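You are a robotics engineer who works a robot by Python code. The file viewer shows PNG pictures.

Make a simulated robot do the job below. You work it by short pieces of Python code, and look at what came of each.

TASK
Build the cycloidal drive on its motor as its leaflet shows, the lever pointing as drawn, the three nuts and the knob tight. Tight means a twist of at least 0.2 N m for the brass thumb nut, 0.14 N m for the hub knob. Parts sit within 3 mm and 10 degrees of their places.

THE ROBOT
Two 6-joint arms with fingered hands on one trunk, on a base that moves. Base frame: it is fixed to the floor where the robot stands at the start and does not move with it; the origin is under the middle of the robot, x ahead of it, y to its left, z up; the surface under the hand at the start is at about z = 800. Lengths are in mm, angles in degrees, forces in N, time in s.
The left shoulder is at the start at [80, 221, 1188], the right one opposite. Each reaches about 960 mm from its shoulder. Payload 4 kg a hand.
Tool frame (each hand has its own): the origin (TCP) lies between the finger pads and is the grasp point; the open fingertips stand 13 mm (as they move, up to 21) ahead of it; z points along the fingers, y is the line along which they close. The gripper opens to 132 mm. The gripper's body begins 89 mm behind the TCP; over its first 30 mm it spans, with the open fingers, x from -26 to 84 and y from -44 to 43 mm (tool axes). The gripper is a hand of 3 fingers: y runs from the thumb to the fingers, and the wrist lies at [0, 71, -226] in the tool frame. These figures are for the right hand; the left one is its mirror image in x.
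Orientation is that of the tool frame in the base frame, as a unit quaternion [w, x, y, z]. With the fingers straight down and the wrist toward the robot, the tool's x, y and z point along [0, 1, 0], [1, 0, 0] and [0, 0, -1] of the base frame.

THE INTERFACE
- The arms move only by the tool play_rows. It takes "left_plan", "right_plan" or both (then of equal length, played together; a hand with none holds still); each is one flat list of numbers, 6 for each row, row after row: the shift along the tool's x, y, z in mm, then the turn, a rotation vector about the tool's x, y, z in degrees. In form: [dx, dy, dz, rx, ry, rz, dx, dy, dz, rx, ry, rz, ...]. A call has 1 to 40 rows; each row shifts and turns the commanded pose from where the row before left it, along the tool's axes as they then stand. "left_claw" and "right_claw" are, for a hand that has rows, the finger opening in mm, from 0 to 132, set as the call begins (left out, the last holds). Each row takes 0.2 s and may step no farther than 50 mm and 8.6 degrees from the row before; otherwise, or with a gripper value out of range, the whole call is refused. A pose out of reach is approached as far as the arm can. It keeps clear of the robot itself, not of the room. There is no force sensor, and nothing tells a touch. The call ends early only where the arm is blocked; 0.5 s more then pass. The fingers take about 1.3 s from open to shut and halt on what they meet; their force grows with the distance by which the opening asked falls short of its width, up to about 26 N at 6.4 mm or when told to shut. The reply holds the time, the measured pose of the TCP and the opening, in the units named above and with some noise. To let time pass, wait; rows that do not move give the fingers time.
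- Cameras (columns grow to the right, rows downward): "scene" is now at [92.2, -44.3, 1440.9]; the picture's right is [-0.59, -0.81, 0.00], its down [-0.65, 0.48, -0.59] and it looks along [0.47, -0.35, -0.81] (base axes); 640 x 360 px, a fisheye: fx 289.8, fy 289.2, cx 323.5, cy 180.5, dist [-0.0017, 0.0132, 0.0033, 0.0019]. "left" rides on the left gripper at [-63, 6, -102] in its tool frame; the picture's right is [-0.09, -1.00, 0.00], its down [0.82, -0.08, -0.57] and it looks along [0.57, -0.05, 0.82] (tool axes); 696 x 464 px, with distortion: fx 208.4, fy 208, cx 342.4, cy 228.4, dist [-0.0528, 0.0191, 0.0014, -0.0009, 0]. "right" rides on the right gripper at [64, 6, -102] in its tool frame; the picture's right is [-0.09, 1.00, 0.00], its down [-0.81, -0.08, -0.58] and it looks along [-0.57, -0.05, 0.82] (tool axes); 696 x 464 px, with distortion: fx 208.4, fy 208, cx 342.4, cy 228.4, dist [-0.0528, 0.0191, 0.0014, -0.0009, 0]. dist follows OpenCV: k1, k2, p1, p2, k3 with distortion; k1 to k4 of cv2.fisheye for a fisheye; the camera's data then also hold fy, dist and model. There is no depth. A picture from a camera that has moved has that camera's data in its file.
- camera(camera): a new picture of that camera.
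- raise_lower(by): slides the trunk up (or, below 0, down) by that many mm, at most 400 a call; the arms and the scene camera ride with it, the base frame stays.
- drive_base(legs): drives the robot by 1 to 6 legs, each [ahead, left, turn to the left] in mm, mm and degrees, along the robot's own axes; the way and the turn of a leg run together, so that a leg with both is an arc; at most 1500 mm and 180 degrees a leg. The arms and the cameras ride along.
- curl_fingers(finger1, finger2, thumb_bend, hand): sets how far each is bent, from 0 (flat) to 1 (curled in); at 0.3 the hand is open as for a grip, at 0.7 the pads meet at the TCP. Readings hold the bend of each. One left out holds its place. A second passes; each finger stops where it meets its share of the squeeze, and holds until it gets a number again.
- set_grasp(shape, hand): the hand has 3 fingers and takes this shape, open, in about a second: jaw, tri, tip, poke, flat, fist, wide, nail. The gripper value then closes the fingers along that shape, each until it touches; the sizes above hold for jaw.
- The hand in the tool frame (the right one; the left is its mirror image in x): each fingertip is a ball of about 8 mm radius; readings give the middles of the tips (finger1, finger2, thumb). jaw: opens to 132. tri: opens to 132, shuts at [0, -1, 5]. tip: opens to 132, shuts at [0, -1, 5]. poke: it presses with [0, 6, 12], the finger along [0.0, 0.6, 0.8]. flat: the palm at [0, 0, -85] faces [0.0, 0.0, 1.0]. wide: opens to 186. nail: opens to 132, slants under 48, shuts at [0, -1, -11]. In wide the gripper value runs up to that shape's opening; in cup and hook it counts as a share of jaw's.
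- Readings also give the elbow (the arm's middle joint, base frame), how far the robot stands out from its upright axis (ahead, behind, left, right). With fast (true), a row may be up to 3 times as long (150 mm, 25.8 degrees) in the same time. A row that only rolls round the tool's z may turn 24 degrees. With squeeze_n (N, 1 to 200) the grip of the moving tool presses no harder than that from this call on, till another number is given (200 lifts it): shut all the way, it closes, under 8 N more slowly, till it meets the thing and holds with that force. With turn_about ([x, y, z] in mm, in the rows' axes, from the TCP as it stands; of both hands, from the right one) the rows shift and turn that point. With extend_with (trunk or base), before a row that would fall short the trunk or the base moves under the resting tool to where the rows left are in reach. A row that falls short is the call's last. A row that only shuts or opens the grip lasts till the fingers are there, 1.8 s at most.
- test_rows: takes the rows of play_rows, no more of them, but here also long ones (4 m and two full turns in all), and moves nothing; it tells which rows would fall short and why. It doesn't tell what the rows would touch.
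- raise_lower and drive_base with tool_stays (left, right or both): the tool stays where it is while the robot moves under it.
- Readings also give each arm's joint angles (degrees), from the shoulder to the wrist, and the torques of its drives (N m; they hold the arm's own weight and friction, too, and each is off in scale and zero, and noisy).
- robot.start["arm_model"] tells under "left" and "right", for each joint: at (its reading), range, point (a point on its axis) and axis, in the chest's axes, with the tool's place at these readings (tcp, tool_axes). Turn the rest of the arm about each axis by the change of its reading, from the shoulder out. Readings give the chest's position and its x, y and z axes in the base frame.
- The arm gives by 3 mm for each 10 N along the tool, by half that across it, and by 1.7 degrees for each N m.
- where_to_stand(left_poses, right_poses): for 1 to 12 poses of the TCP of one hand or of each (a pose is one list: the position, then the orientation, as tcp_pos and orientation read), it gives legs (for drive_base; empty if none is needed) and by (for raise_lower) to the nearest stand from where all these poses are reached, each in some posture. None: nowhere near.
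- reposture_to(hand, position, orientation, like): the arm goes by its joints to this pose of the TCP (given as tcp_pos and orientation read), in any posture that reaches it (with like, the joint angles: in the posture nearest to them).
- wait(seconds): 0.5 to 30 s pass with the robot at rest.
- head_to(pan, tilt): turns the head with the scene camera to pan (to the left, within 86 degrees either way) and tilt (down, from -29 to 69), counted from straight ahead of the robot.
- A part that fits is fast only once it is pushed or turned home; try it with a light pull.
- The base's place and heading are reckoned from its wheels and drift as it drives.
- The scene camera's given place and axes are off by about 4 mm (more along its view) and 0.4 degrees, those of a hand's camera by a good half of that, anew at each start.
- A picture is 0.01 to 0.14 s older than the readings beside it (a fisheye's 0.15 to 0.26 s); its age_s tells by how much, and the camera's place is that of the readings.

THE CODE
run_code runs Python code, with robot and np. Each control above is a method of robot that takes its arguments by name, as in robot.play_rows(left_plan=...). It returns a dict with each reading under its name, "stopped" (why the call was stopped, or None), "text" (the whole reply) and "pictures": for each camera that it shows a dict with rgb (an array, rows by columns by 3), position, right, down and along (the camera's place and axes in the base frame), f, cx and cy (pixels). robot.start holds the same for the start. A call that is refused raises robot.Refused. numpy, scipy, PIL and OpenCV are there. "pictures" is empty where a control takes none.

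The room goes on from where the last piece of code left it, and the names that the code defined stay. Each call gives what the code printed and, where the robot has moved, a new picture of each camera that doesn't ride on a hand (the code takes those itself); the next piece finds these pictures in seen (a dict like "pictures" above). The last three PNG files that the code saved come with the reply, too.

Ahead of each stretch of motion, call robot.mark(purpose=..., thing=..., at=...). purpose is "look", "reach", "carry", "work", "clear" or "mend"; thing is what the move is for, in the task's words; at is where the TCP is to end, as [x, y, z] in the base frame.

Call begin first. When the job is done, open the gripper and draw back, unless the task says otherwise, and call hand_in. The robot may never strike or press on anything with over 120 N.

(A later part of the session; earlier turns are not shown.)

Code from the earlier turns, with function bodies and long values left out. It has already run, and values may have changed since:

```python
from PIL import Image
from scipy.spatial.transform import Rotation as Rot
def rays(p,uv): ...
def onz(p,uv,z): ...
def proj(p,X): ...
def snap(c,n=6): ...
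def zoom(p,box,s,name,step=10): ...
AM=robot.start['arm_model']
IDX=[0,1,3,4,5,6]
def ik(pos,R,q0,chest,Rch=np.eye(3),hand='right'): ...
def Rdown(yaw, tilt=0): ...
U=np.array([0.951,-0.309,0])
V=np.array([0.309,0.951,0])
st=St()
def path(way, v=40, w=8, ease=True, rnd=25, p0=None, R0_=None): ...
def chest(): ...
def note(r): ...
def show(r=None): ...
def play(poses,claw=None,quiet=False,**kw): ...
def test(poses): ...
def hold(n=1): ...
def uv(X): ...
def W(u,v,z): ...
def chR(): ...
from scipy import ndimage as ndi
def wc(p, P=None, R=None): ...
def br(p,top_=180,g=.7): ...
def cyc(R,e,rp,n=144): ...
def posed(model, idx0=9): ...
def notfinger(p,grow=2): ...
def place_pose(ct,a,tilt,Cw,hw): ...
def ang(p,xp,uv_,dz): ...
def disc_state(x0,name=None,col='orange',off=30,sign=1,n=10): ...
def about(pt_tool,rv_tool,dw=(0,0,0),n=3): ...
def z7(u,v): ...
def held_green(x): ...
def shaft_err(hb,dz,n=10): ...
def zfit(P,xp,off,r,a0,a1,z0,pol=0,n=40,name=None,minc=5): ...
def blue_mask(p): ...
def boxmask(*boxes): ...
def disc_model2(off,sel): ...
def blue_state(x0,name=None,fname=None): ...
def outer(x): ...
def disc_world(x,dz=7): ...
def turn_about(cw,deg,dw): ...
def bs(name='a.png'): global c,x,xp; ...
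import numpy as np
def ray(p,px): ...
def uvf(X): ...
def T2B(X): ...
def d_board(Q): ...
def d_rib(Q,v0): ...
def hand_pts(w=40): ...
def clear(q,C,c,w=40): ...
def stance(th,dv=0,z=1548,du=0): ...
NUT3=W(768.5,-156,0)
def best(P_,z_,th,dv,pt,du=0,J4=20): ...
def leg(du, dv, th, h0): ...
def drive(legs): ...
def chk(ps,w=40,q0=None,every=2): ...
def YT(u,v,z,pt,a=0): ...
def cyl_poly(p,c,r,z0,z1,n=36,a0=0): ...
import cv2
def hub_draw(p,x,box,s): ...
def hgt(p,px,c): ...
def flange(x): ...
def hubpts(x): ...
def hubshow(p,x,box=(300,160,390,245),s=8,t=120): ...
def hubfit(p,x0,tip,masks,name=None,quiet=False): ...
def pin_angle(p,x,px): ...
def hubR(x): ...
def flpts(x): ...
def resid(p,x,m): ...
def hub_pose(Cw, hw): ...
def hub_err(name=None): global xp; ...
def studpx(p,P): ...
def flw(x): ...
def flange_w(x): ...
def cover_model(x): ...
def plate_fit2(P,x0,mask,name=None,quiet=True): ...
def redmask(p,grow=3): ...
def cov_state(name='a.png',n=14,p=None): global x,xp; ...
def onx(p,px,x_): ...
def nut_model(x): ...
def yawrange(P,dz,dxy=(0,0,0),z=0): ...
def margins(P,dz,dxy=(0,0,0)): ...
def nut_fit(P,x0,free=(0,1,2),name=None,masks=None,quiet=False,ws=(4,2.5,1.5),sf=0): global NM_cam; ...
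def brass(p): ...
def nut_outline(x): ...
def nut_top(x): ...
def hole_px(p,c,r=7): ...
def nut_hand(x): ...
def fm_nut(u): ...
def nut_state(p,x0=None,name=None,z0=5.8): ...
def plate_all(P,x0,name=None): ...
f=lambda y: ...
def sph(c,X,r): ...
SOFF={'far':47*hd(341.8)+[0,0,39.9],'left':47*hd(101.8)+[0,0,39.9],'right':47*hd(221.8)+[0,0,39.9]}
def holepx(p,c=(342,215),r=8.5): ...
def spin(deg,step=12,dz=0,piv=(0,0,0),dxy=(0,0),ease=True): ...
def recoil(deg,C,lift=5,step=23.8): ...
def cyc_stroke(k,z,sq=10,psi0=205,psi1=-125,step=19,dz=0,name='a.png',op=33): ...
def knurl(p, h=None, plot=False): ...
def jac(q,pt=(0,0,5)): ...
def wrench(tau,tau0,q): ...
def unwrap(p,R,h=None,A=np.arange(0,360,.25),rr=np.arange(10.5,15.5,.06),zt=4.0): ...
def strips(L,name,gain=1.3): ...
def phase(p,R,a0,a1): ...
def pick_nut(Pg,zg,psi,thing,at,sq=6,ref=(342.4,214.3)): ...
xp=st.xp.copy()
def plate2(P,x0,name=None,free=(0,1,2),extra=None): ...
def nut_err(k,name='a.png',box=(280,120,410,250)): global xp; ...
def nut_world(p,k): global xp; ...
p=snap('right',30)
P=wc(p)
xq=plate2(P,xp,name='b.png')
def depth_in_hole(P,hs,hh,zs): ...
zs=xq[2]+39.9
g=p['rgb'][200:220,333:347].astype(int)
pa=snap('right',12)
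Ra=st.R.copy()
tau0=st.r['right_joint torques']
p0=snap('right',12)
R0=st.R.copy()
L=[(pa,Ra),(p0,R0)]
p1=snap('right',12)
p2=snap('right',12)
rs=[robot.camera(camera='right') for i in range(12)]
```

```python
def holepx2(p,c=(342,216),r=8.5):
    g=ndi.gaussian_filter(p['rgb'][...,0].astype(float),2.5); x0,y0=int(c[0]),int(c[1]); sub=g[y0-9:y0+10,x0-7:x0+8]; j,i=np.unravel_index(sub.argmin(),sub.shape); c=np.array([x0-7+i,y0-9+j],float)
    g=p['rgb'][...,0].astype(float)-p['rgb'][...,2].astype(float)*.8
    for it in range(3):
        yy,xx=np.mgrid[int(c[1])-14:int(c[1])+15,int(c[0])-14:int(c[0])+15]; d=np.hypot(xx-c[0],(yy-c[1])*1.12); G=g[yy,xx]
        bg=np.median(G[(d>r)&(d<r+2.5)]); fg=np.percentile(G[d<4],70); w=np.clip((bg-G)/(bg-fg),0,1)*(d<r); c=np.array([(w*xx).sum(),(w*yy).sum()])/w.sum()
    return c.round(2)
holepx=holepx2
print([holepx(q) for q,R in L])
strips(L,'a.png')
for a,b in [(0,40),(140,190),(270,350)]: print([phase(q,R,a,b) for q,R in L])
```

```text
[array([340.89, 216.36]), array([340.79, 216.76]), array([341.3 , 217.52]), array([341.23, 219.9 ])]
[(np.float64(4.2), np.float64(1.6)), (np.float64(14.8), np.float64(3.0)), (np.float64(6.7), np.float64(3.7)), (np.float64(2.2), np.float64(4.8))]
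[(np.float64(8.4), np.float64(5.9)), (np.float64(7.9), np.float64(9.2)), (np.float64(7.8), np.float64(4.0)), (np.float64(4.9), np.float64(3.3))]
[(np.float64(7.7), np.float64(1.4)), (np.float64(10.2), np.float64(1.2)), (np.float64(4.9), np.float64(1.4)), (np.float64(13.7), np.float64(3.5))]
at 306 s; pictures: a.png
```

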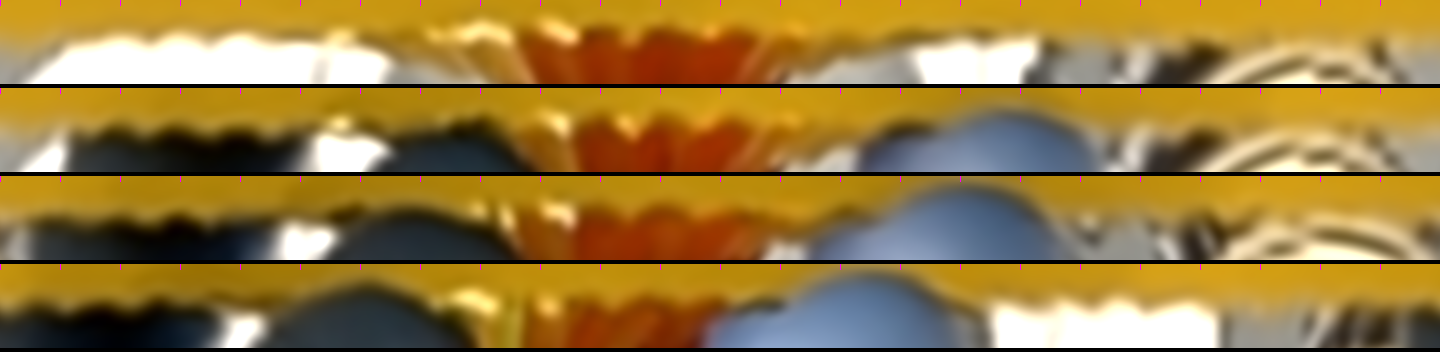

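```python
robot.mark(purpose='clear',thing='brass thumb nut',at=[416.6,-170.1,900.2])
pA=snap('right',16); tA=st.r['right_joint torques']
play(hold(1),claw=38); pB=snap('right',16); print(wrench(tA,st.r['right_joint torques'],st.q))
def campose(pA,pB,zplane=None):
    # change of the hand's pose from tracked features on the table, leaflet and motor
    gA,gB=[cv2.cvtColor(q['rgb'],cv2.COLOR_RGB2GRAY) for q in (pA,pB)]
    m=np.zeros(gA.shape,np.uint8); m[:200]=255; m[200:370,:190]=255; m[200:370,500:]=255; m[240:360,280:390]=255; m[170:245,280:520]=0
    f=cv2.goodFeaturesToTrack(gA,300,.01,6,mask=m); f2,s,e=cv2.calcOpticalFlowPyrLK(gA,gB,f,None,winSize=(15,15)); ok=(s.ravel()==1)&(e.ravel()<12)
    a,b=f[ok,0].astype(float),f2[ok,0].astype(float); PA=wc(pA); d=rays(PA,a); o=PA['position']
    # surfaces: leaflet plane, table, motor
    n=np.cross(W(652,0,1059)-W(498,0,800.5),W(498,10,800.5)-W(498,0,800.5)); n/=np.linalg.norm(n)
    tl=((W(498,0,800.5)-o)@n)/(d@n); tt=(800.5-o[2])/d[:,2]; tm=(880-o[2])/d[:,2]; Xm=o+d*tm[:,None]
    Xl=o+d*tl[:,None]; vl=Xl@V; t=np.where((tl>0)&((tl<tt)|(tt<0))&(vl>-308)&(vl<118)&(Xl[:,2]<1059),tl,np.where(tt>0,np.minimum(tt,1500),1500)); t=np.where((tm>0)&(np.linalg.norm(Xm[:,:2]-xp[:2],axis=1)<58),tm,t)
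    X=o+d*t[:,None]
    def res(x): return (proj(wc(pB,st.p+x[:3],Rot.from_rotvec(np.radians(x[3:])).as_matrix()@st.R),X)-b).ravel()
    from scipy.optimize import least_squares
    r=least_squares(res,np.zeros(6),loss='soft_l1',f_scale=.3); print(len(X),'feat; shift',r.x[:3].round(2),'turn',r.x[3:].round(3),'rms',np.median(np.abs(r.fun)).round(2)); return r.x
x=campose(pA,pB)
L.append((pB,st.R.copy())); strips(L,'a.png')
```

```text
t 307.5 stop None tcp [ 417.5 -172.7  898.2] d [ 0.9 -2.6 -2. ] drot [-0.01  0.26 -0.41] yaw 41.6 w 37.3 q [-51.6, 37.4, 0.0, 30.6, -5.1, -107.7, -7.5] tau [0.76, 19.09, 0.41, 4.61, -0.07, -0.56, -0.02] chest [-3.2, -204.3, 1562.9]
[ 7.84 -1.5  -2.67 -0.61  1.28 -0.3 ]
292 feat; shift [ 0.93 -1.46  0.56] turn [-0.06 -0.01 -0.39] rms 0.08
at 308 s; pictures: scene, a.png
```

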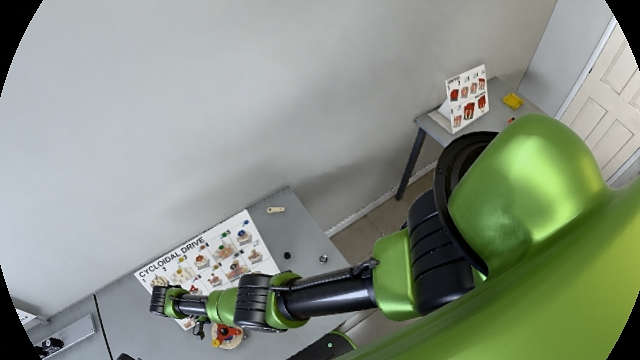

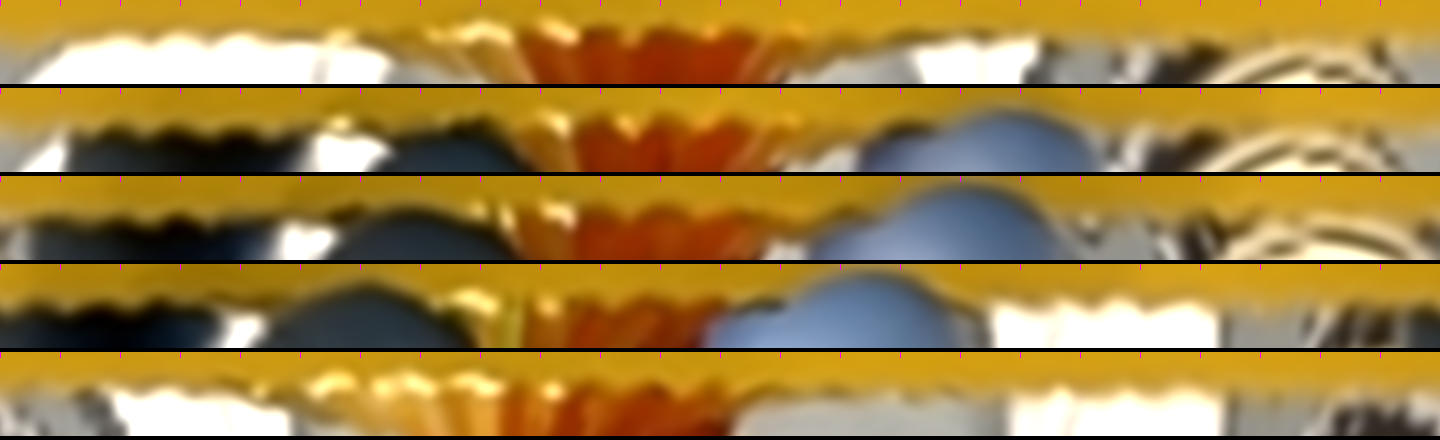

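```python
print(NUT3, uv(NUT3) if len(NUT3)==3 else '', IDX)
print({k:v for k,v in st.r.items() if k not in ('pictures','text')})
```

```text
[ 682.64 -385.82    0.  ] [ 768. -156.    0.] [0, 1, 3, 4, 5, 6]
{'stopped': None, 't': 307.5, 'left_tcp_pos': [394.5, 118.8, 1004.5], 'left_orientation': [0.033, 0.782, 0.572, 0.245], 'left_width': 131.9, 'left_shape': 'jaw', 'left_bend': [0.3, 0.3, 0.3], 'left_fingertips': [[-11.8, 73.7, 4.3], [11.8, 74.1, 5.3], [0.2, -75.5, 4.3]], 'left_joint angles': [33.1, -23.5, 0.0, 123.6, -27.6, -106.3, -32.3], 'left_joint torques': [-0.46, 1.08, -0.05, 7.85, -0.33, -0.01, 0.06], 'left_elbow': [30.2, -46.0, 1204.6], 'right_tcp_pos': [417.5, -172.7, 898.2], 'right_orientation': [-0.002, 0.41, 0.912, -0.001], 'right_width': 37.3, 'right_shape': 'jaw', 'right_bend': [0.58, 0.58, 0.59], 'right_fingertips': [[12.0, 27.3, 5.3], [-11.3, 27.1, 4.3], [-0.2, -27.7, 4.2]], 'right_joint angles': [-51.6, 37.4, 0.0, 30.6, -5.1, -107.7, -7.5], 'right_joint torques': [0.76, 19.09, 0.41, 4.61, -0.07, -0.56, -0.02], 'right_elbow': [220.0, -294.9, 1287.7], "right joints allow a turn about the tool's z of": [180.0, -160.0], 'trunk travel left (down, up)': [-816.0, 24.0], 'robot x, y, heading': [-3.4, -201.6, -17.7], 'stands out': [493.0, 290.0, 448.0, 320.0], 'chest position': [-3.2, -204.3, 1562.9], 'chest axes': [[0.9529, -0.3034, -0.0014], [0.3034, 0.9529, -0.0013], [0.0017, 0.0008, 1.0]], 'head pan, tilt': [-36.0, 53.9]}
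at 308 s; pictures: none, as the robot has not moved
```

```python
pl=snap('left',6); pr=snap('right',6); psn=snap('scene',6)
Image.fromarray(cv2.resize(br(pl,200,.7)['rgb'],None,fx=2,fy=2,interpolation=cv2.INTER_CUBIC)).save('a.png')
Image.fromarray(cv2.resize(br(pr,200,.7)['rgb'],None,fx=2,fy=2,interpolation=cv2.INTER_CUBIC)).save('b.png')
Image.fromarray(cv2.resize(br(psn,230,.8)['rgb'],None,fx=2,fy=2,interpolation=cv2.INTER_CUBIC)).save('c.png')
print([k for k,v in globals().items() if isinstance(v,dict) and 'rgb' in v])
```

```text
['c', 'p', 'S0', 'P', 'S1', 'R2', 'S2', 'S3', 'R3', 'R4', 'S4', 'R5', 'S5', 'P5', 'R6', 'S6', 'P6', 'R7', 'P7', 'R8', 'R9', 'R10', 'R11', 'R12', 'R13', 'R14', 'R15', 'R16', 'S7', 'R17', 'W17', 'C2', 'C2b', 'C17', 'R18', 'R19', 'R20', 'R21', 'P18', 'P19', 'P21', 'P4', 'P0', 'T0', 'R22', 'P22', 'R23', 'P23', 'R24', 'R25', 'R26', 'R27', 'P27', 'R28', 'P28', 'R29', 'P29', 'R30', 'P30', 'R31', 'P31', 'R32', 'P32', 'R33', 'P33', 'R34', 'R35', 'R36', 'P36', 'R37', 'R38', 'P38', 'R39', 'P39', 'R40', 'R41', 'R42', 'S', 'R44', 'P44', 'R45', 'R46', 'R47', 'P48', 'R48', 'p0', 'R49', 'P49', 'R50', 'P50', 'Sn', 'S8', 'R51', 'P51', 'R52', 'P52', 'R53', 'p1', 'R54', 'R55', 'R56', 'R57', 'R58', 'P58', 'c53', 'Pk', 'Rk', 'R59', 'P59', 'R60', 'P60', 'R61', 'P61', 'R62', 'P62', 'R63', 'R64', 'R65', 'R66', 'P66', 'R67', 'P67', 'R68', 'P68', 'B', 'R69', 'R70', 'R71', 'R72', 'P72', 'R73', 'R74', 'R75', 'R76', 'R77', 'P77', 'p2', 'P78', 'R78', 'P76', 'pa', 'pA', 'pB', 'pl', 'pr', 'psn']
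at 308 s; pictures: a.png, b.png, c.png
```

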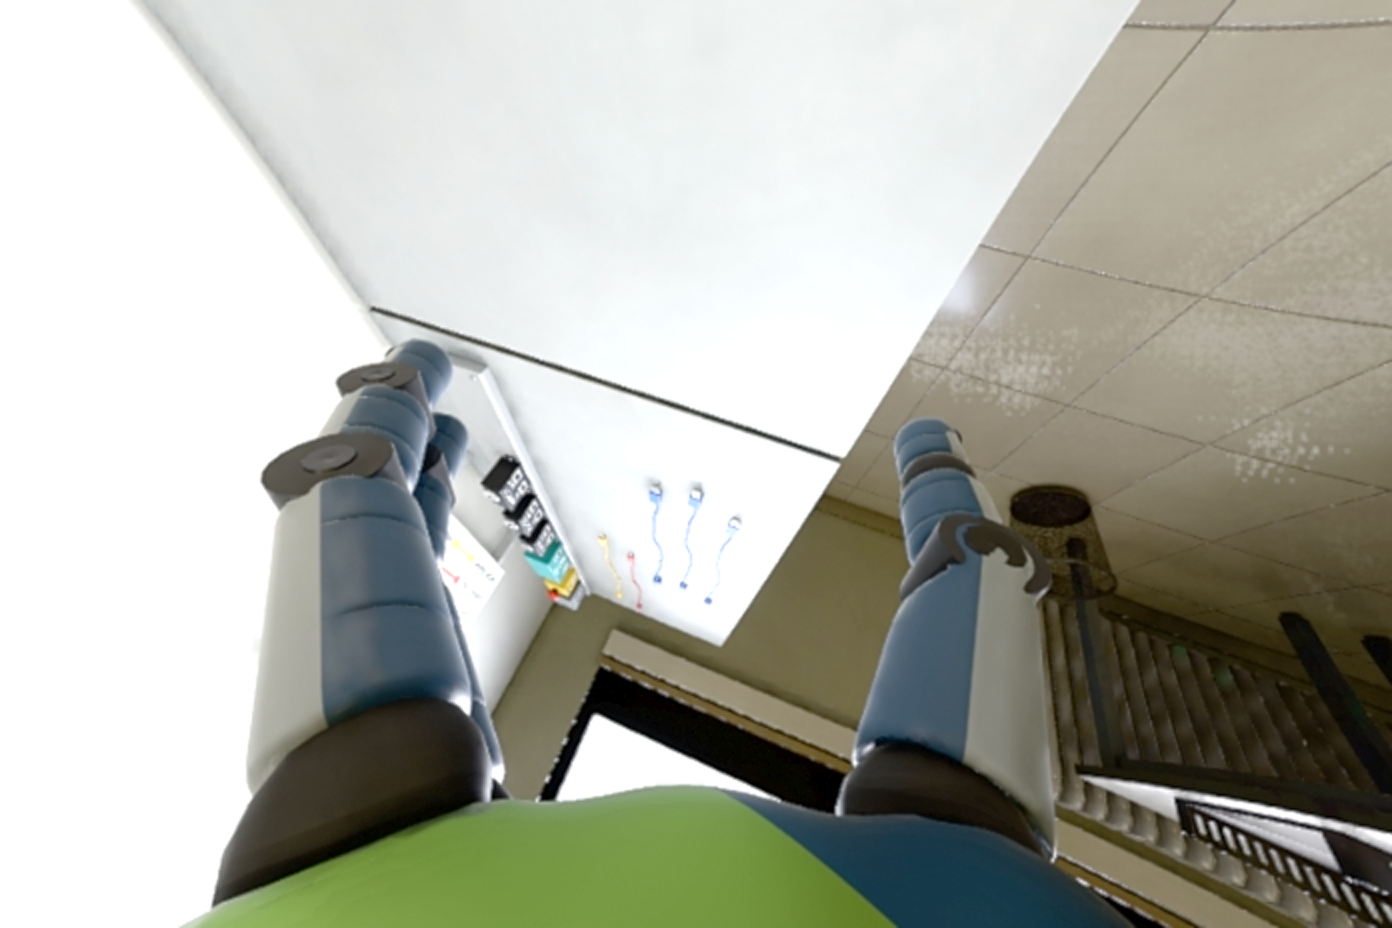

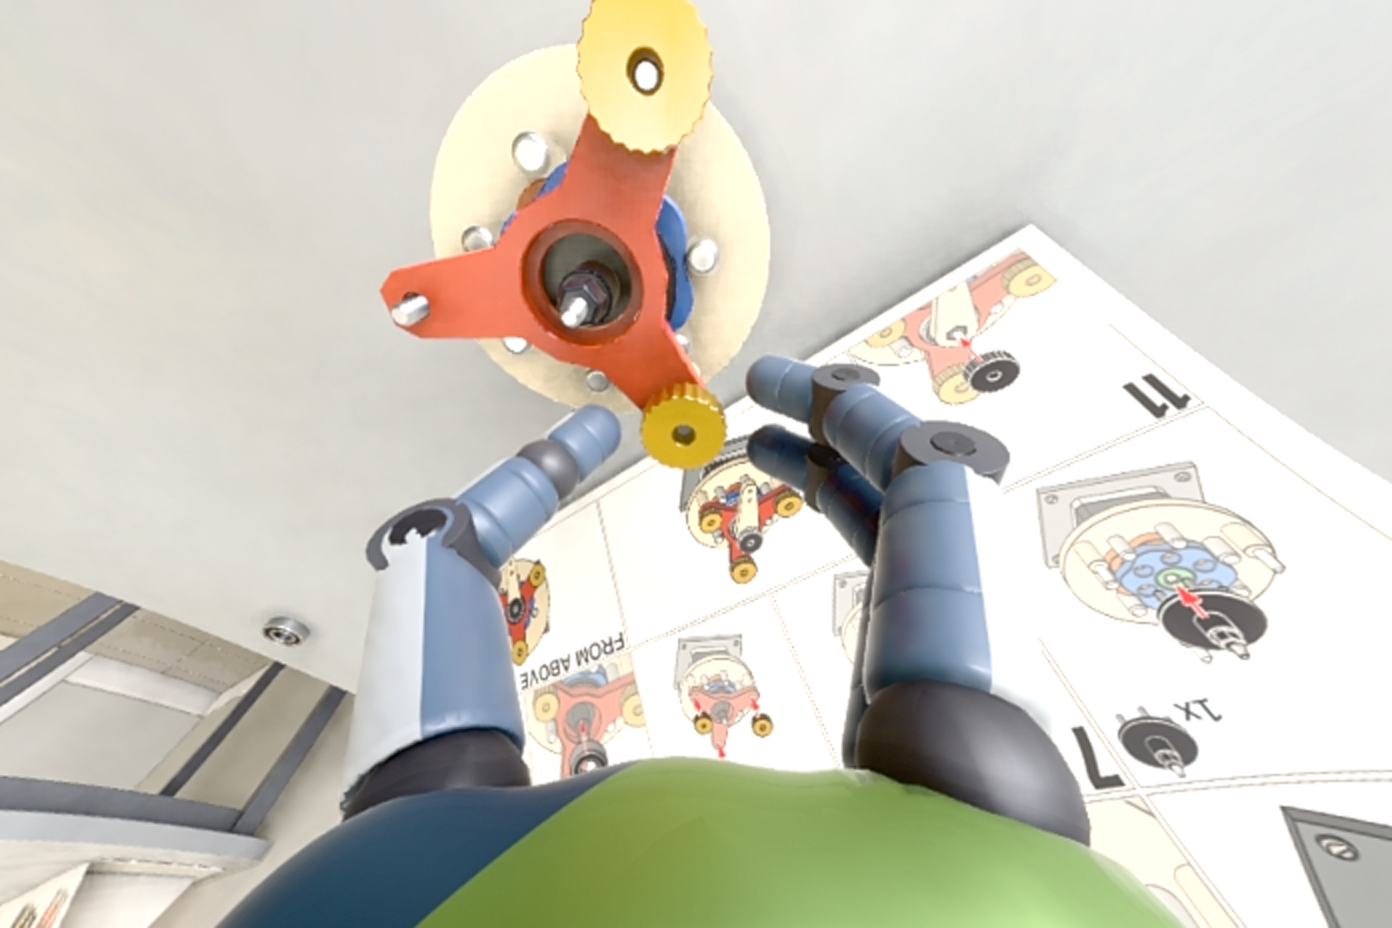

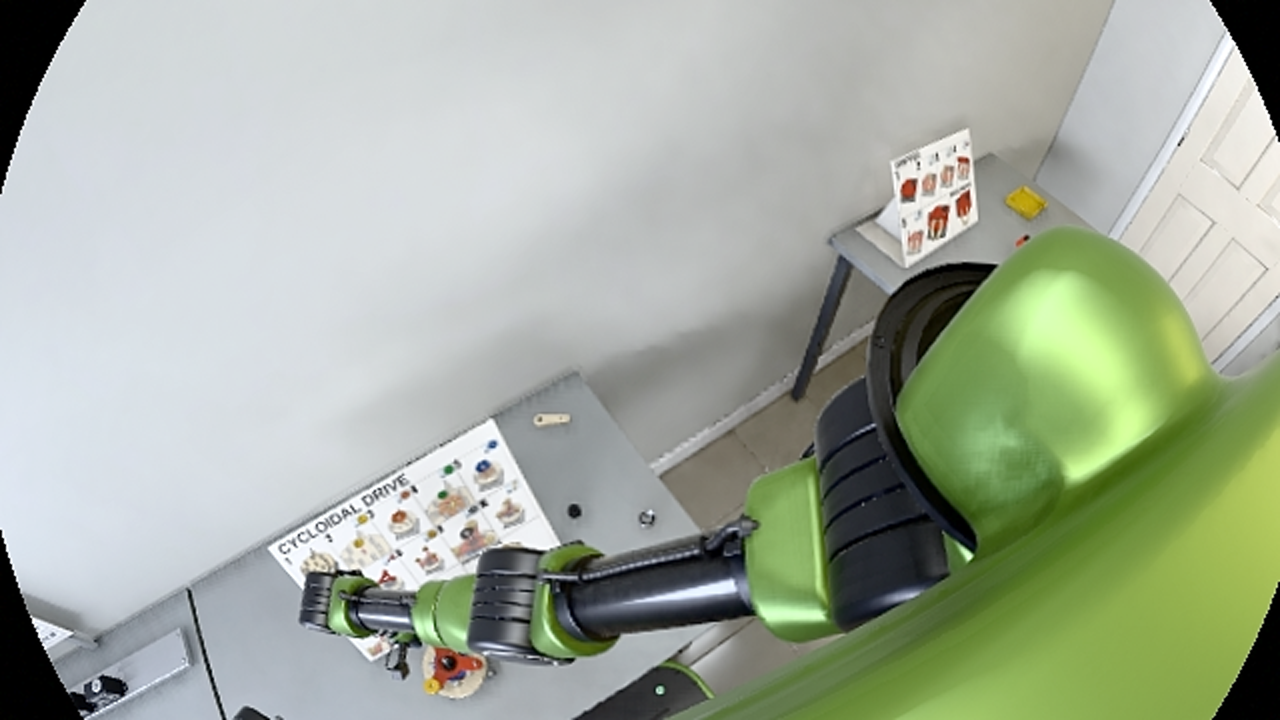

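```python
for px in [(338,331),(356,345)]:
    for z in (150,300): print(px,z,uv(onz(psn,np.array(px,float),z)))
for th in (40,45,50,55,60):
    for pt in (85,92,100):
        print(th,pt,best(NUT3,816,th,40,pt))
```

```text
(338, 331) 150 [ 251. -411.  150.]
(338, 331) 300 [ 242. -395.  300.]
(356, 345) 150 [ 126. -441.  150.]
(356, 345) 300 [ 128. -423.  300.]
40 85 (1505, [56, 21, 5], [20, 40, 21, -36, -82, -53])
40 92 (1515, [47, 17, 14], [19, 39, 21, -38, -78, -57])
40 100 (1525, [38, 11, 14], [19, 38, 21, -41, -73, -61])
45 85 (1522, [56, 23, 5], [26, 38, 21, -37, -80, -53])
45 92 (1532, [47, 20, 14], [26, 37, 20, -39, -76, -56])
45 100 (1542, [38, 13, 14], [25, 36, 21, -42, -71, -61])
50 85 (1537, [56, 26, 5], [33, 36, 21, -37, -78, -53])
50 92 (1546, [47, 21, 14], [32, 36, 21, -40, -74, -57])
50 100 (1555, [38, 15, 14], [32, 35, 20, -43, -68, -61])
55 85 (1549, [56, 28, 5], [40, 35, 21, -38, -76, -53])
55 92 (1557, [47, 22, 14], [39, 34, 20, -41, -71, -57])
55 100 (1567, [38, 16, 14], [39, 33, 20, -44, -66, -61])
60 85 (1558, [56, 29, 5], [47, 34, 21, -39, -74, -54])
60 92 (1566, [47, 23, 14], [46, 33, 21, -42, -70, -58])
60 100 (1575, [38, 17, 14], [46, 32, 21, -45, -65, -62])
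at 308 s; pictures: none, as the robot has not moved
```

```python
print(np.array(AM['right']['range'])[IDX].tolist())
for dv in (0,20,40): print(dv,[best(NUT3,816,th,dv,91) for th in (58,62)])
def Ylean(u,v,z,pt,a,hd=0):
    d=W(np.cos(np.radians(hd)),np.sin(np.radians(hd)),0); return (W(u,v,z),Rot.from_rotvec(np.cross(d,[0,0,1.])*np.radians(a)).as_matrix()@Rdown(pt-18))
for u_,z_,pt,a in [(600,1120,140,0),(650,1130,140,0),(650,1130,140,15),(600,1120,150,20),(650,1130,125,20),(680,1130,150,10)]:
    Pq=Ylean(u_,-150,z_,pt,a); q=np.array([-40,20,0,80,-30,-100,-90.]); out=[]
    for th in (0,20,40,60):
        C,c=stance(th,th/3,1563); q,e=ik(Pq[0],Pq[1],q,c,C); out.append((q[IDX].round().astype(int).tolist(),round(e,1)))
    print(u_,z_,pt,a,out,list(map(int,clear(q,C,c).values())))
```

```text
[[-107.0, 107.0], [-66.0, 124.0], [2.0, 147.0], [-164.0, 164.0], [-115.0, 115.0], [-172.0, 172.0]]
0 [(1551, [48, 23, 13], [39, 35, 20, -40, -74, -55]), (1558, [48, 24, 13], [45, 34, 21, -40, -73, -55])]
20 [(1557, [48, 24, 13], [41, 34, 20, -40, -73, -56]), (1563, [48, 24, 13], [47, 33, 21, -41, -71, -56])]
40 [(1562, [48, 24, 13], [44, 34, 20, -41, -71, -57]), (1568, [48, 24, 13], [49, 33, 21, -42, -70, -57])]
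600 1120 140 0 [([-38, 24, 90, -40, -101, -115], np.float64(0.0)), ([-18, 12, 108, -41, -106, -119], np.float64(0.0)), ([5, 1, 123, -40, -106, -123], np.float64(0.0)), ([36, -9, 133, -36, -101, -130], np.float64(0.0))] [52, 252, 177]
650 1130 140 0 [([-34, 31, 81, -39, -97, -116], np.float64(0.0)), ([-15, 19, 101, -39, -103, -121], np.float64(0.0)), ([9, 7, 117, -39, -105, -126], np.float64(0.0)), ([39, -2, 127, -35, -101, -134], np.float64(0.0))] [59, 241, 127]
650 1130 140 15 [([-38, 23, 90, -48, -89, -109], np.float64(0.0)), ([-19, 11, 108, -48, -94, -112], np.float64(0.0)), ([4, -1, 122, -47, -93, -116], np.float64(0.0)), ([35, -11, 133, -41, -87, -122], np.float64(0.0))] [57, 244, 137]
600 1120 150 20 [([-43, 13, 101, -51, -84, -112], np.float64(0.0)), ([-25, 1, 116, -51, -87, -113], np.float64(0.0)), ([-3, -12, 129, -50, -85, -114], np.float64(0.0)), ([29, -25, 139, -45, -76, -119], np.float64(0.0))] [63, 261, 188]
650 1130 125 20 [([-39, 23, 89, -53, -96, -93], np.float64(0.0)), ([-21, 11, 106, -54, -100, -97], np.float64(0.0)), ([2, -1, 121, -53, -99, -101], np.float64(0.0)), ([32, -11, 132, -49, -93, -106], np.float64(0.0))] [57, 240, 149]
680 1130 150 10 [([-35, 27, 85, -41, -84, -120], np.float64(0.0)), ([-15, 15, 103, -41, -89, -124], np.float64(0.0)), ([9, 4, 118, -38, -90, -129], np.float64(0.0)), ([40, -5, 128, -32, -85, -137], np.float64(0.0))] [52, 238, 99]
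at 308 s; pictures: none, as the robot has not moved
```

```python
st.C,st.c=stance(62,20,1563)
Wt=Ylean(670,-150,1130,140,10)
q0,e=ik(Wt[0],Wt[1],[40,-5,0,128,-32,-85,-137],st.c,st.C)
way=[Ylean(762,-156,1115,125,3),Ylean(768,-156,1020,105,0),Ylean(768,-156,940,95,0),Ylean(768,-156,860,92,0),Ylean(768,-156,816,92,0)]
ps=path(way,v=30,p0=Wt[0],R0_=Wt[1]); chk(ps,40,q0,1)
```

```text
0 [ 684. -151. 1128.] 137 [  42.   -3.  126.  -37.  -92. -128.] e 0.0 j 3 [50, 232, 100]
1 [ 711. -153. 1123.] 133 [  44.    3.  120.  -38.  -94. -126.] e 0.0 j 6 [50, 218, 74]
2 [ 739. -154. 1119.] 129 [  45.    8.  113.  -38.  -96. -124.] e 0.0 j 7 [62, 204, 47]
3 [ 758. -156. 1107.] 124 [  46.   12.  106.  -39.  -98. -120.] e 0.0 j 7 [72, 190, 30]
4 [ 764. -156. 1082.] 118 [  46.   13.  100.  -40.  -98. -114.] e 0.0 j 7 [70, 175, 22]
5 [ 766. -156. 1054.] 112 [  46.   14.   95.  -41.  -99. -106.] e 0.0 j 7 [67, 158, 19]
6 [ 767. -156. 1026.] 106 [ 47.  15.  88. -41. -99. -99.] e 0.0 j 7 [57, 140, 15]
7 [ 768. -156.  998.] 102 [ 47.  15.  83. -40. -98. -93.] e 0.0 j 6 [35, 120, 14]
8 [ 768. -156.  970.] 99 [ 47.  16.  77. -40. -97. -87.] e 0.0 j 6 [24, 100, 14]
9 [ 768. -156.  942.] 95 [ 47.  17.  71. -39. -95. -81.] e 0.0 j 6 [26, 80, 14]
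10 [ 768. -156.  914.] 94 [ 47.  19.  64. -39. -92. -77.] e 0.0 j 7 [32, 61, 14]
11 [ 768. -156.  886.] 93 [ 47.  20.  57. -39. -88. -73.] e 0.0 j 8 [47, 44, 14]
12 [ 768. -156.  858.] 92 [ 47.  23.  47. -39. -83. -68.] e 0.0 j 9 [48, 30, 14]
13 [ 768. -156.  830.] 92 [ 47.  28.  34. -40. -77. -62.] e 0.0 j 13 [47, 20, 14]
14 [ 768. -156.  816.] 92 [ 47.  32.  23. -41. -72. -58.] e 0.0 j 11 [47, 21, 14]
min {'hand': np.float64(24.0), 'arm': np.float64(20.0), 'wall': np.float64(14.0)} worst 0.0
at 308 s; pictures: none, as the robot has not moved
```

```python
st.C,st.c=chR(),chest()
way=[(st.p+[0,0,13],Rdown(50)),(st.p+[0,-3,26],Rdown(80)),YT(455,-45,975,122,0),Ylean(520,-90,1085,138,6),Ylean(600,-128,1135,140,9),Wt]
ps=path(way,v=45); w_,mn=chk(ps,38,None,1); t=test(ps); print(t[:200])
if 'every row' in t and mn['hand']>25:
    robot.mark(purpose='reach',thing='brass thumb nut',at=[float(v) for v in Wt[0]])
    play(ps)
    p=snap('right',8); Image.fromarray(cv2.resize(br(p,220,.8)['rgb'],None,fx=2,fy=2,interpolation=cv2.INTER_CUBIC)).save('a.png'); R79=p; P79=wc(p)
```

```text
0 [449. -33. 907.] 64 [ -52.   36.   35.   -8. -110.  -11.] e 0.0 j 4 [57, 133, 300]
1 [449. -33. 915.] 72 [ -53.   34.   40.  -12. -112.  -19.] e 0.0 j 7 [63, 144, 309]
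2 [449. -34. 918.] 80 [ -54.   32.   43.  -17. -112.  -26.] e 0.0 j 7 [67, 154, 318]
3 [449. -35. 922.] 87 [ -55.   31.   47.  -21. -111.  -34.] e 0.0 j 8 [72, 164, 327]
4 [450. -36. 927.] 95 [ -56.   29.   51.  -26. -110.  -42.] e 0.0 j 8 [78, 174, 332]
5 [451. -38. 938.] 103 [ -56.   26.   56.  -30. -110.  -50.] e 0.0 j 8 [87, 187, 331]
6 [452. -41. 952.] 111 [ -57.   24.   63.  -33. -109.  -59.] e 0.0 j 9 [90, 201, 330]
7 [454. -44. 968.] 119 [ -57.   22.   69.  -36. -108.  -68.] e 0.0 j 9 [93, 215, 328]
8 [467. -53. 995.] 125 [ -56.   20.   76.  -40. -107.  -77.] e 0.0 j 9 [95, 228, 317]
9 [ 488.  -68. 1031.] 130 [ -54.   18.   84.  -43. -107.  -86.] e 0.0 j 9 [94, 242, 296]
10 [ 509.  -82. 1067.] 135 [ -52.   18.   90.  -46. -105.  -96.] e 0.0 j 9 [93, 259, 273]
11 [ 537.  -98. 1095.] 138 [ -48.   18.   94.  -46. -103. -103.] e 0.0 j 7 [84, 267, 245]
12 [ 571. -114. 1117.] 139 [ -45.   20.   95.  -46. -100. -107.] e 0.0 j 5 [69, 267, 211]
13 [ 608. -130. 1133.] 140 [ -41.   23.   93.  -46.  -97. -111.] e 0.0 j 4 [67, 264, 175]
14 [ 649. -143. 1131.] 140 [ -37.   26.   88.  -44.  -93. -111.] e 0.0 j 5 [59, 247, 134]
15 [ 670. -150. 1130.] 140 [ -35.   27.   85.  -44.  -91. -112.] e 0.0 j 3 [55, 240, 114]
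min {'hand': np.float64(55.0), 'arm': np.float64(133.0), 'wall': np.float64(114.0)} worst 0.0
every row is in reach
right fingertips at the last pose, as now bent (base frame): [[568.0, -337.0, 1119.0], [588.0, -324.0, 1122.0], [606.0, -377.0, 1129.0]]
t 311.3 stop None tcp [ 590.6 -353.  1129.8] d [-0.2 -3.3 -0.2] drot [-0.12 -0.02 -0.31] yaw 121.3 w 38.3 q [-35.0, 27.1, 0.0, 85.6, -44.2, -90.9, -111.7] tau [0.31, 17.2, 0.53, 6.13, -0.57, 0.26, 0.04] chest [-2.0, -205.8, 1563.3]
at 311 s; pictures: scene, a.png
```

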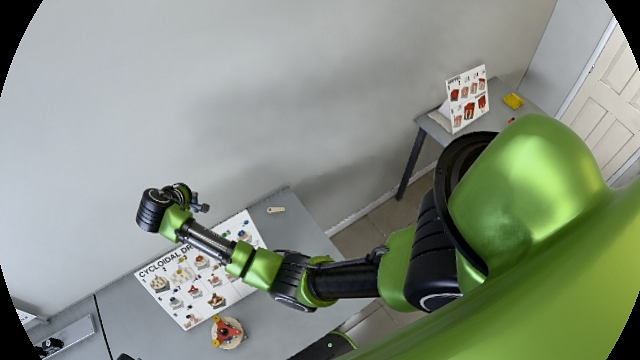

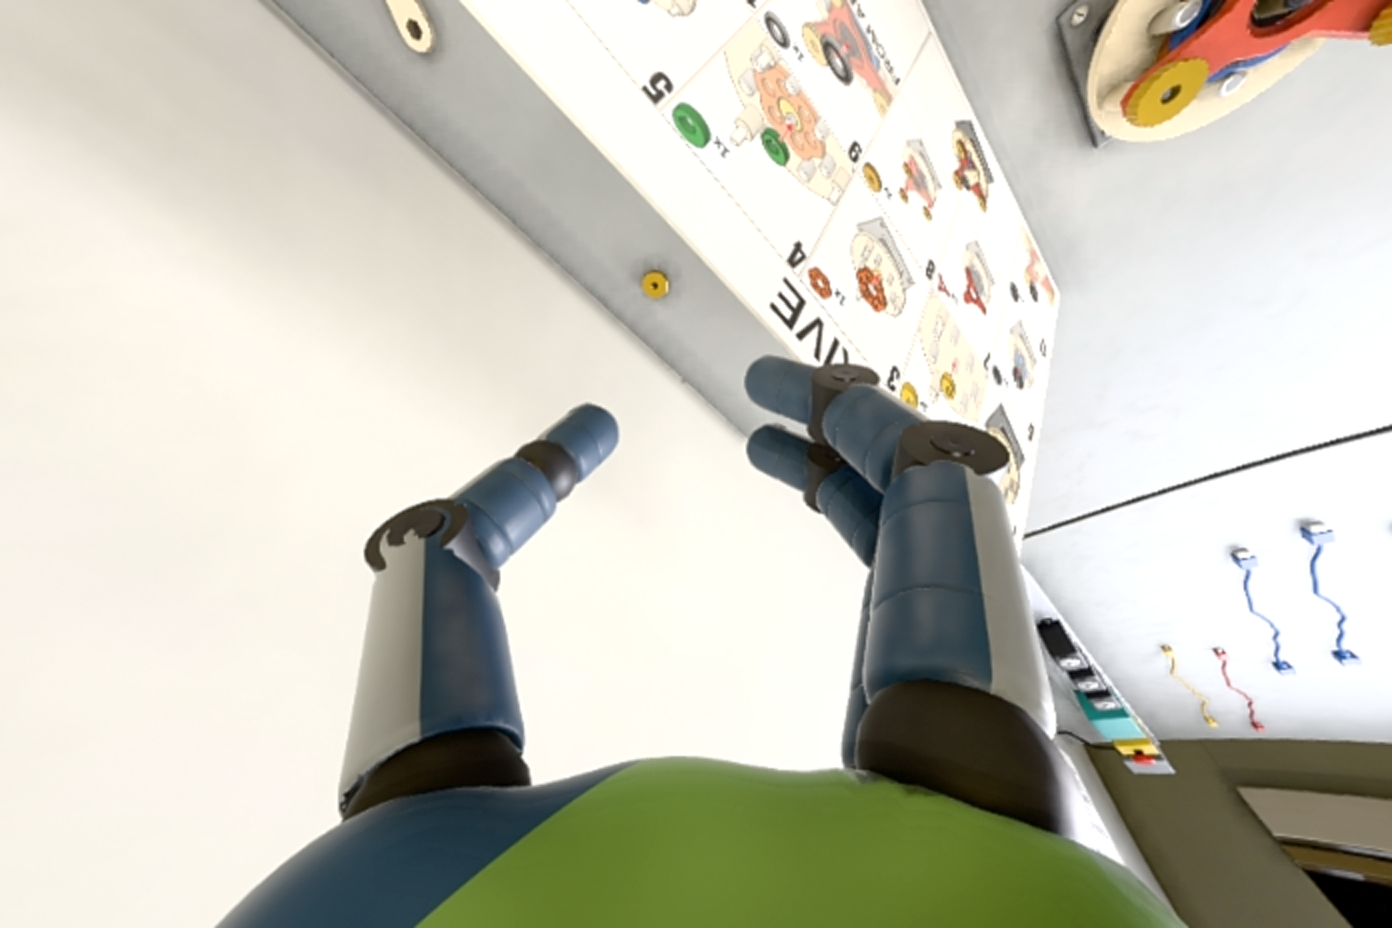

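```python
p=snap('right',16); P=wc(p)
zoom(br(p,220,.8),(270,90,400,230),8,'a.png')
h=holepx(p,(327,143),r=3.5); print(h); X=onz(P,h,809.5); print('nut',X.round(1),X@U,X@V)
for px in [(131,0),(250,110),(341,190),(373,217)]: print('table back edge',uv(onz(P,np.array(px,float),800.5)))
for px in [(231,0),(320,100),(400,178),(511,270)]: print('leaflet top',uv(onz(P,np.array(px,float),1059)))
```

```text
[328.34 137.71]
nut [ 676.3 -381.8  809.5] 761.1434067457972 -154.14763338956152
table back edge [ 832. -499.  800.]
table back edge [ 836. -296.  800.]
table back edge [834. -51. 800.]
table back edge [829.  60. 800.]
leaflet top [ 650. -270. 1059.]
leaflet top [ 652. -201. 1059.]
leaflet top [ 648. -114. 1059.]
leaflet top [ 621.   66. 1059.]
at 311 s; pictures: a.png
```

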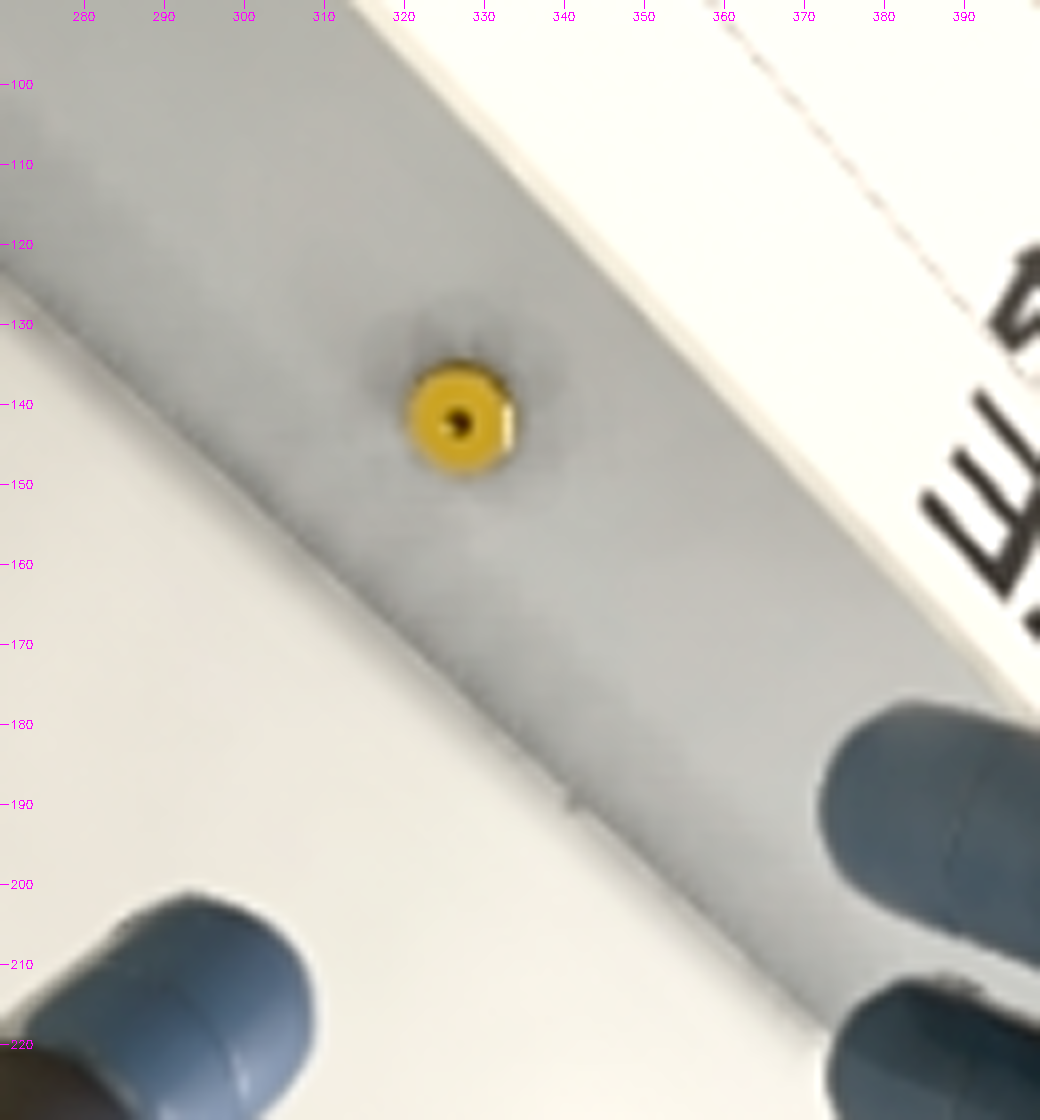

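```python
X=onz(P,np.array([327.1,142.3]),809.5); print('nut',X.round(1),X@U,X@V); NUT3=np.r_[X[:2],0]
LEG=leg(0,20,62,0.4); print(LEG)
robot.mark(purpose='reach',thing='brass thumb nut',at=[float(v) for v in Wt[0]])
r=robot.drive_base(legs=[LEG],tool_stays='right'); note(r); print(r['text'][:300]); show(); print(r['robot x, y, heading'],r['stands out'])
p=snap('right',12); Image.fromarray(cv2.resize(br(p,220,.8)['rgb'],None,fx=2,fy=2,interpolation=cv2.INTER_CUBIC)).save('a.png'); R80=p
```

```text
nut [ 685.8 -380.4  809.5] 769.7227722146104 -149.86076340071477
[10.946504833301788, 17.933253738199507, 62.0]
t: 320.6
left_tcp_pos: [-94.2, 318.3, 1005.3]
left_orientation: [-0.097, 0.377, 0.892, 0.228]
left_width: 131.9
left_shape: jaw
left_bend: [0.3, 0.3, 0.3]
left_fingertips: [[-11.8, 73.7, 4.3], [11.8, 74.1, 5.3], [0.2, -75.5, 4.3]]
left_joint angles: [33.1, -23.4, 0.0, 123.5, -27.6, -106.3, -32.3]
le
t 320.6 stop None tcp [ 590.4 -354.2 1129.6] d [-0.4 -4.5 -0.4] drot [ 0.18 -0.18 -0.53] yaw 121.0 w 38.3 q [43.1, -6.4, 0.0, 129.8, -36.5, -89.8, -129.0] tau [0.28, 6.81, 0.33, 5.86, -0.48, 0.3, 0.06] chest [2.9, -185.0, 1562.7]
[2.3, -186.0, 44.3] [365.0, 290.0, 447.0, 592.0]
at 321 s; pictures: scene, a.png
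```

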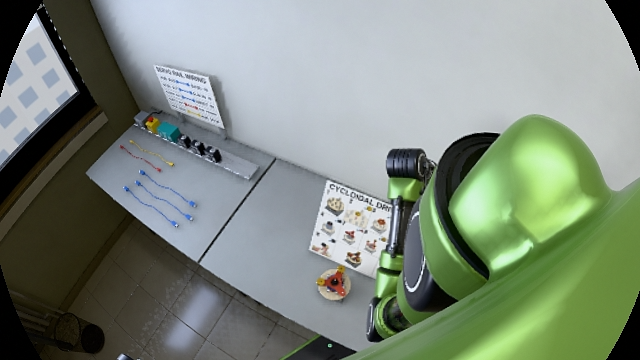

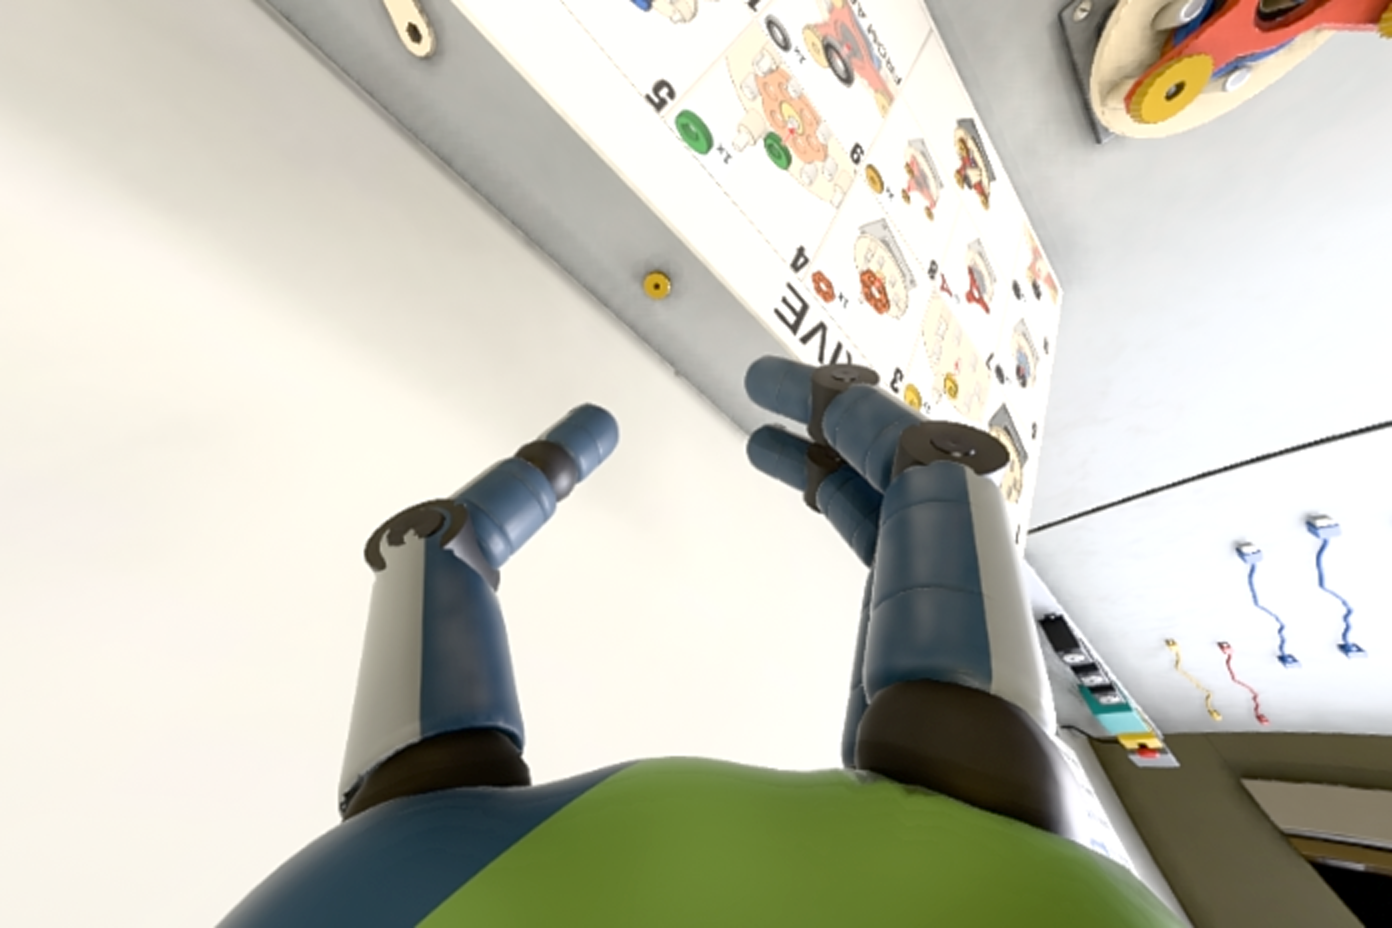

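```python
def blobpx(p,c,r=9):
    g=p['rgb'].astype(float); w=np.clip(g[...,0]-g[...,2]-30,0,60)/60; yy,xx=np.mgrid[:g.shape[0],:g.shape[1]]; c=np.array(c,float)
    for it in range(3):
        m=(np.hypot(xx-c[0],yy-c[1])<r)*ndi.binary_fill_holes(w>.5); c=np.array([(m*xx).sum(),(m*yy).sum()])/m.sum()
    return c.round(2)
p=snap('right',12); P=wc(p); b=blobpx(p,(328,143)); b0=blobpx(R79,(327,142)); print(b,b0)
X=onz(P,b-b0+[327.1,142.3],809.5); print('nut',X.round(1),X@U,X@V)
for px in [(131,0),(250,110),(341,190)]: print('table back edge',uv(onz(P,np.array(px,float),800.5)))
st.C,st.c=chR(),chest(); print(st.C.round(3),st.c,stance(62,20,1563))
un,vn=X@U,X@V
way=[Ylean(755,vn,1115,125,3),Ylean(763,vn,1020,105,0),Ylean(764,vn,985,100,0)]
ps=path(way,v=32); w_,mn=chk(ps,38,None,1); t=test(ps); print(t[:200])
if 'every row' in t and mn['hand']>18:
    robot.mark(purpose='reach',thing='brass thumb nut',at=[float(X[0]),float(X[1]),816.0])
    play(ps)
    p=snap('right',10); Image.fromarray(cv2.resize(br(p,220,.8)['rgb'],None,fx=2,fy=2,interpolation=cv2.INTER_CUBIC)).save('a.png'); R81=p; P81=wc(p)
```

```text
[327.9  142.27] [327.09 141.89]
nut [ 685.7 -378.7  809.5] 769.0980594174783 -148.2262264753162
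table back edge [ 832. -499.  800.]
table back edge [ 836. -296.  800.]
table back edge [834. -51. 800.]
[[ 0.72 -0.7   0.  ]
 [ 0.7   0.72  0.  ]
 [-0.    0.    1.  ]] [   2.9 -185.  1562.7] (array([[ 0.72, -0.69,  0.  ],
       [ 0.69,  0.72,  0.  ],
       [ 0.  ,  0.  ,  1.  ]]), array([   0.78, -187.48, 1563.  ]))
0 [ 685. -150. 1127.] 137 [  43.   -3.  126.  -37.  -92. -128.] e 0.0 j 4 [50, 231, 99]
1 [ 716. -149. 1122.] 132 [  44.    4.  119.  -38.  -95. -125.] e 0.0 j 7 [51, 215, 70]
2 [ 744. -148. 1114.] 126 [  46.    9.  111.  -39.  -98. -122.] e 0.0 j 8 [64, 199, 43]
3 [ 757. -148. 1093.] 120 [  46.   12.  104.  -40.  -99. -116.] e 0.0 j 7 [66, 182, 30]
4 [ 759. -148. 1062.] 114 [  46.   12.   98.  -41.  -99. -108.] e 0.0 j 8 [64, 163, 26]
5 [ 762. -148. 1031.] 107 [  46.   14.   91.  -41. -100. -100.] e 0.0 j 8 [59, 143, 21]
6 [ 763. -148. 1000.] 102 [ 46.  15.  84. -41. -99. -93.] e 0.0 j 7 [34, 120, 19]
7 [ 764. -148.  985.] 100 [ 46.  15.  81. -40. -99. -90.] e 0.0 j 3 [24, 109, 18]
min {'hand': np.float64(24.0), 'arm': np.float64(109.0), 'wall': np.float64(18.0)} worst 0.0
every row is in reach
right fingertips at the last pose, as now bent (base frame): [[672.0, -353.0, 980.0], [696.0, -356.0, 980.0], [675.0, -409.0, 981.0]]
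t 323.4 stop None tcp [ 679.  -381.5  984.1] d [-1.8 -4.5 -0.9] drot [ 0.22 -0.13 -0.72] yaw 81.3 w 38.3 q [47.0, 14.8, 0.0, 81.8, -40.1, -98.7, -89.7] tau [0.57, 13.37, 0.48, 6.38, -0.47, -0.14, -0.03] chest [3.3, -185.4, 1563.3]
at 323 s; pictures: scene, a.png
```

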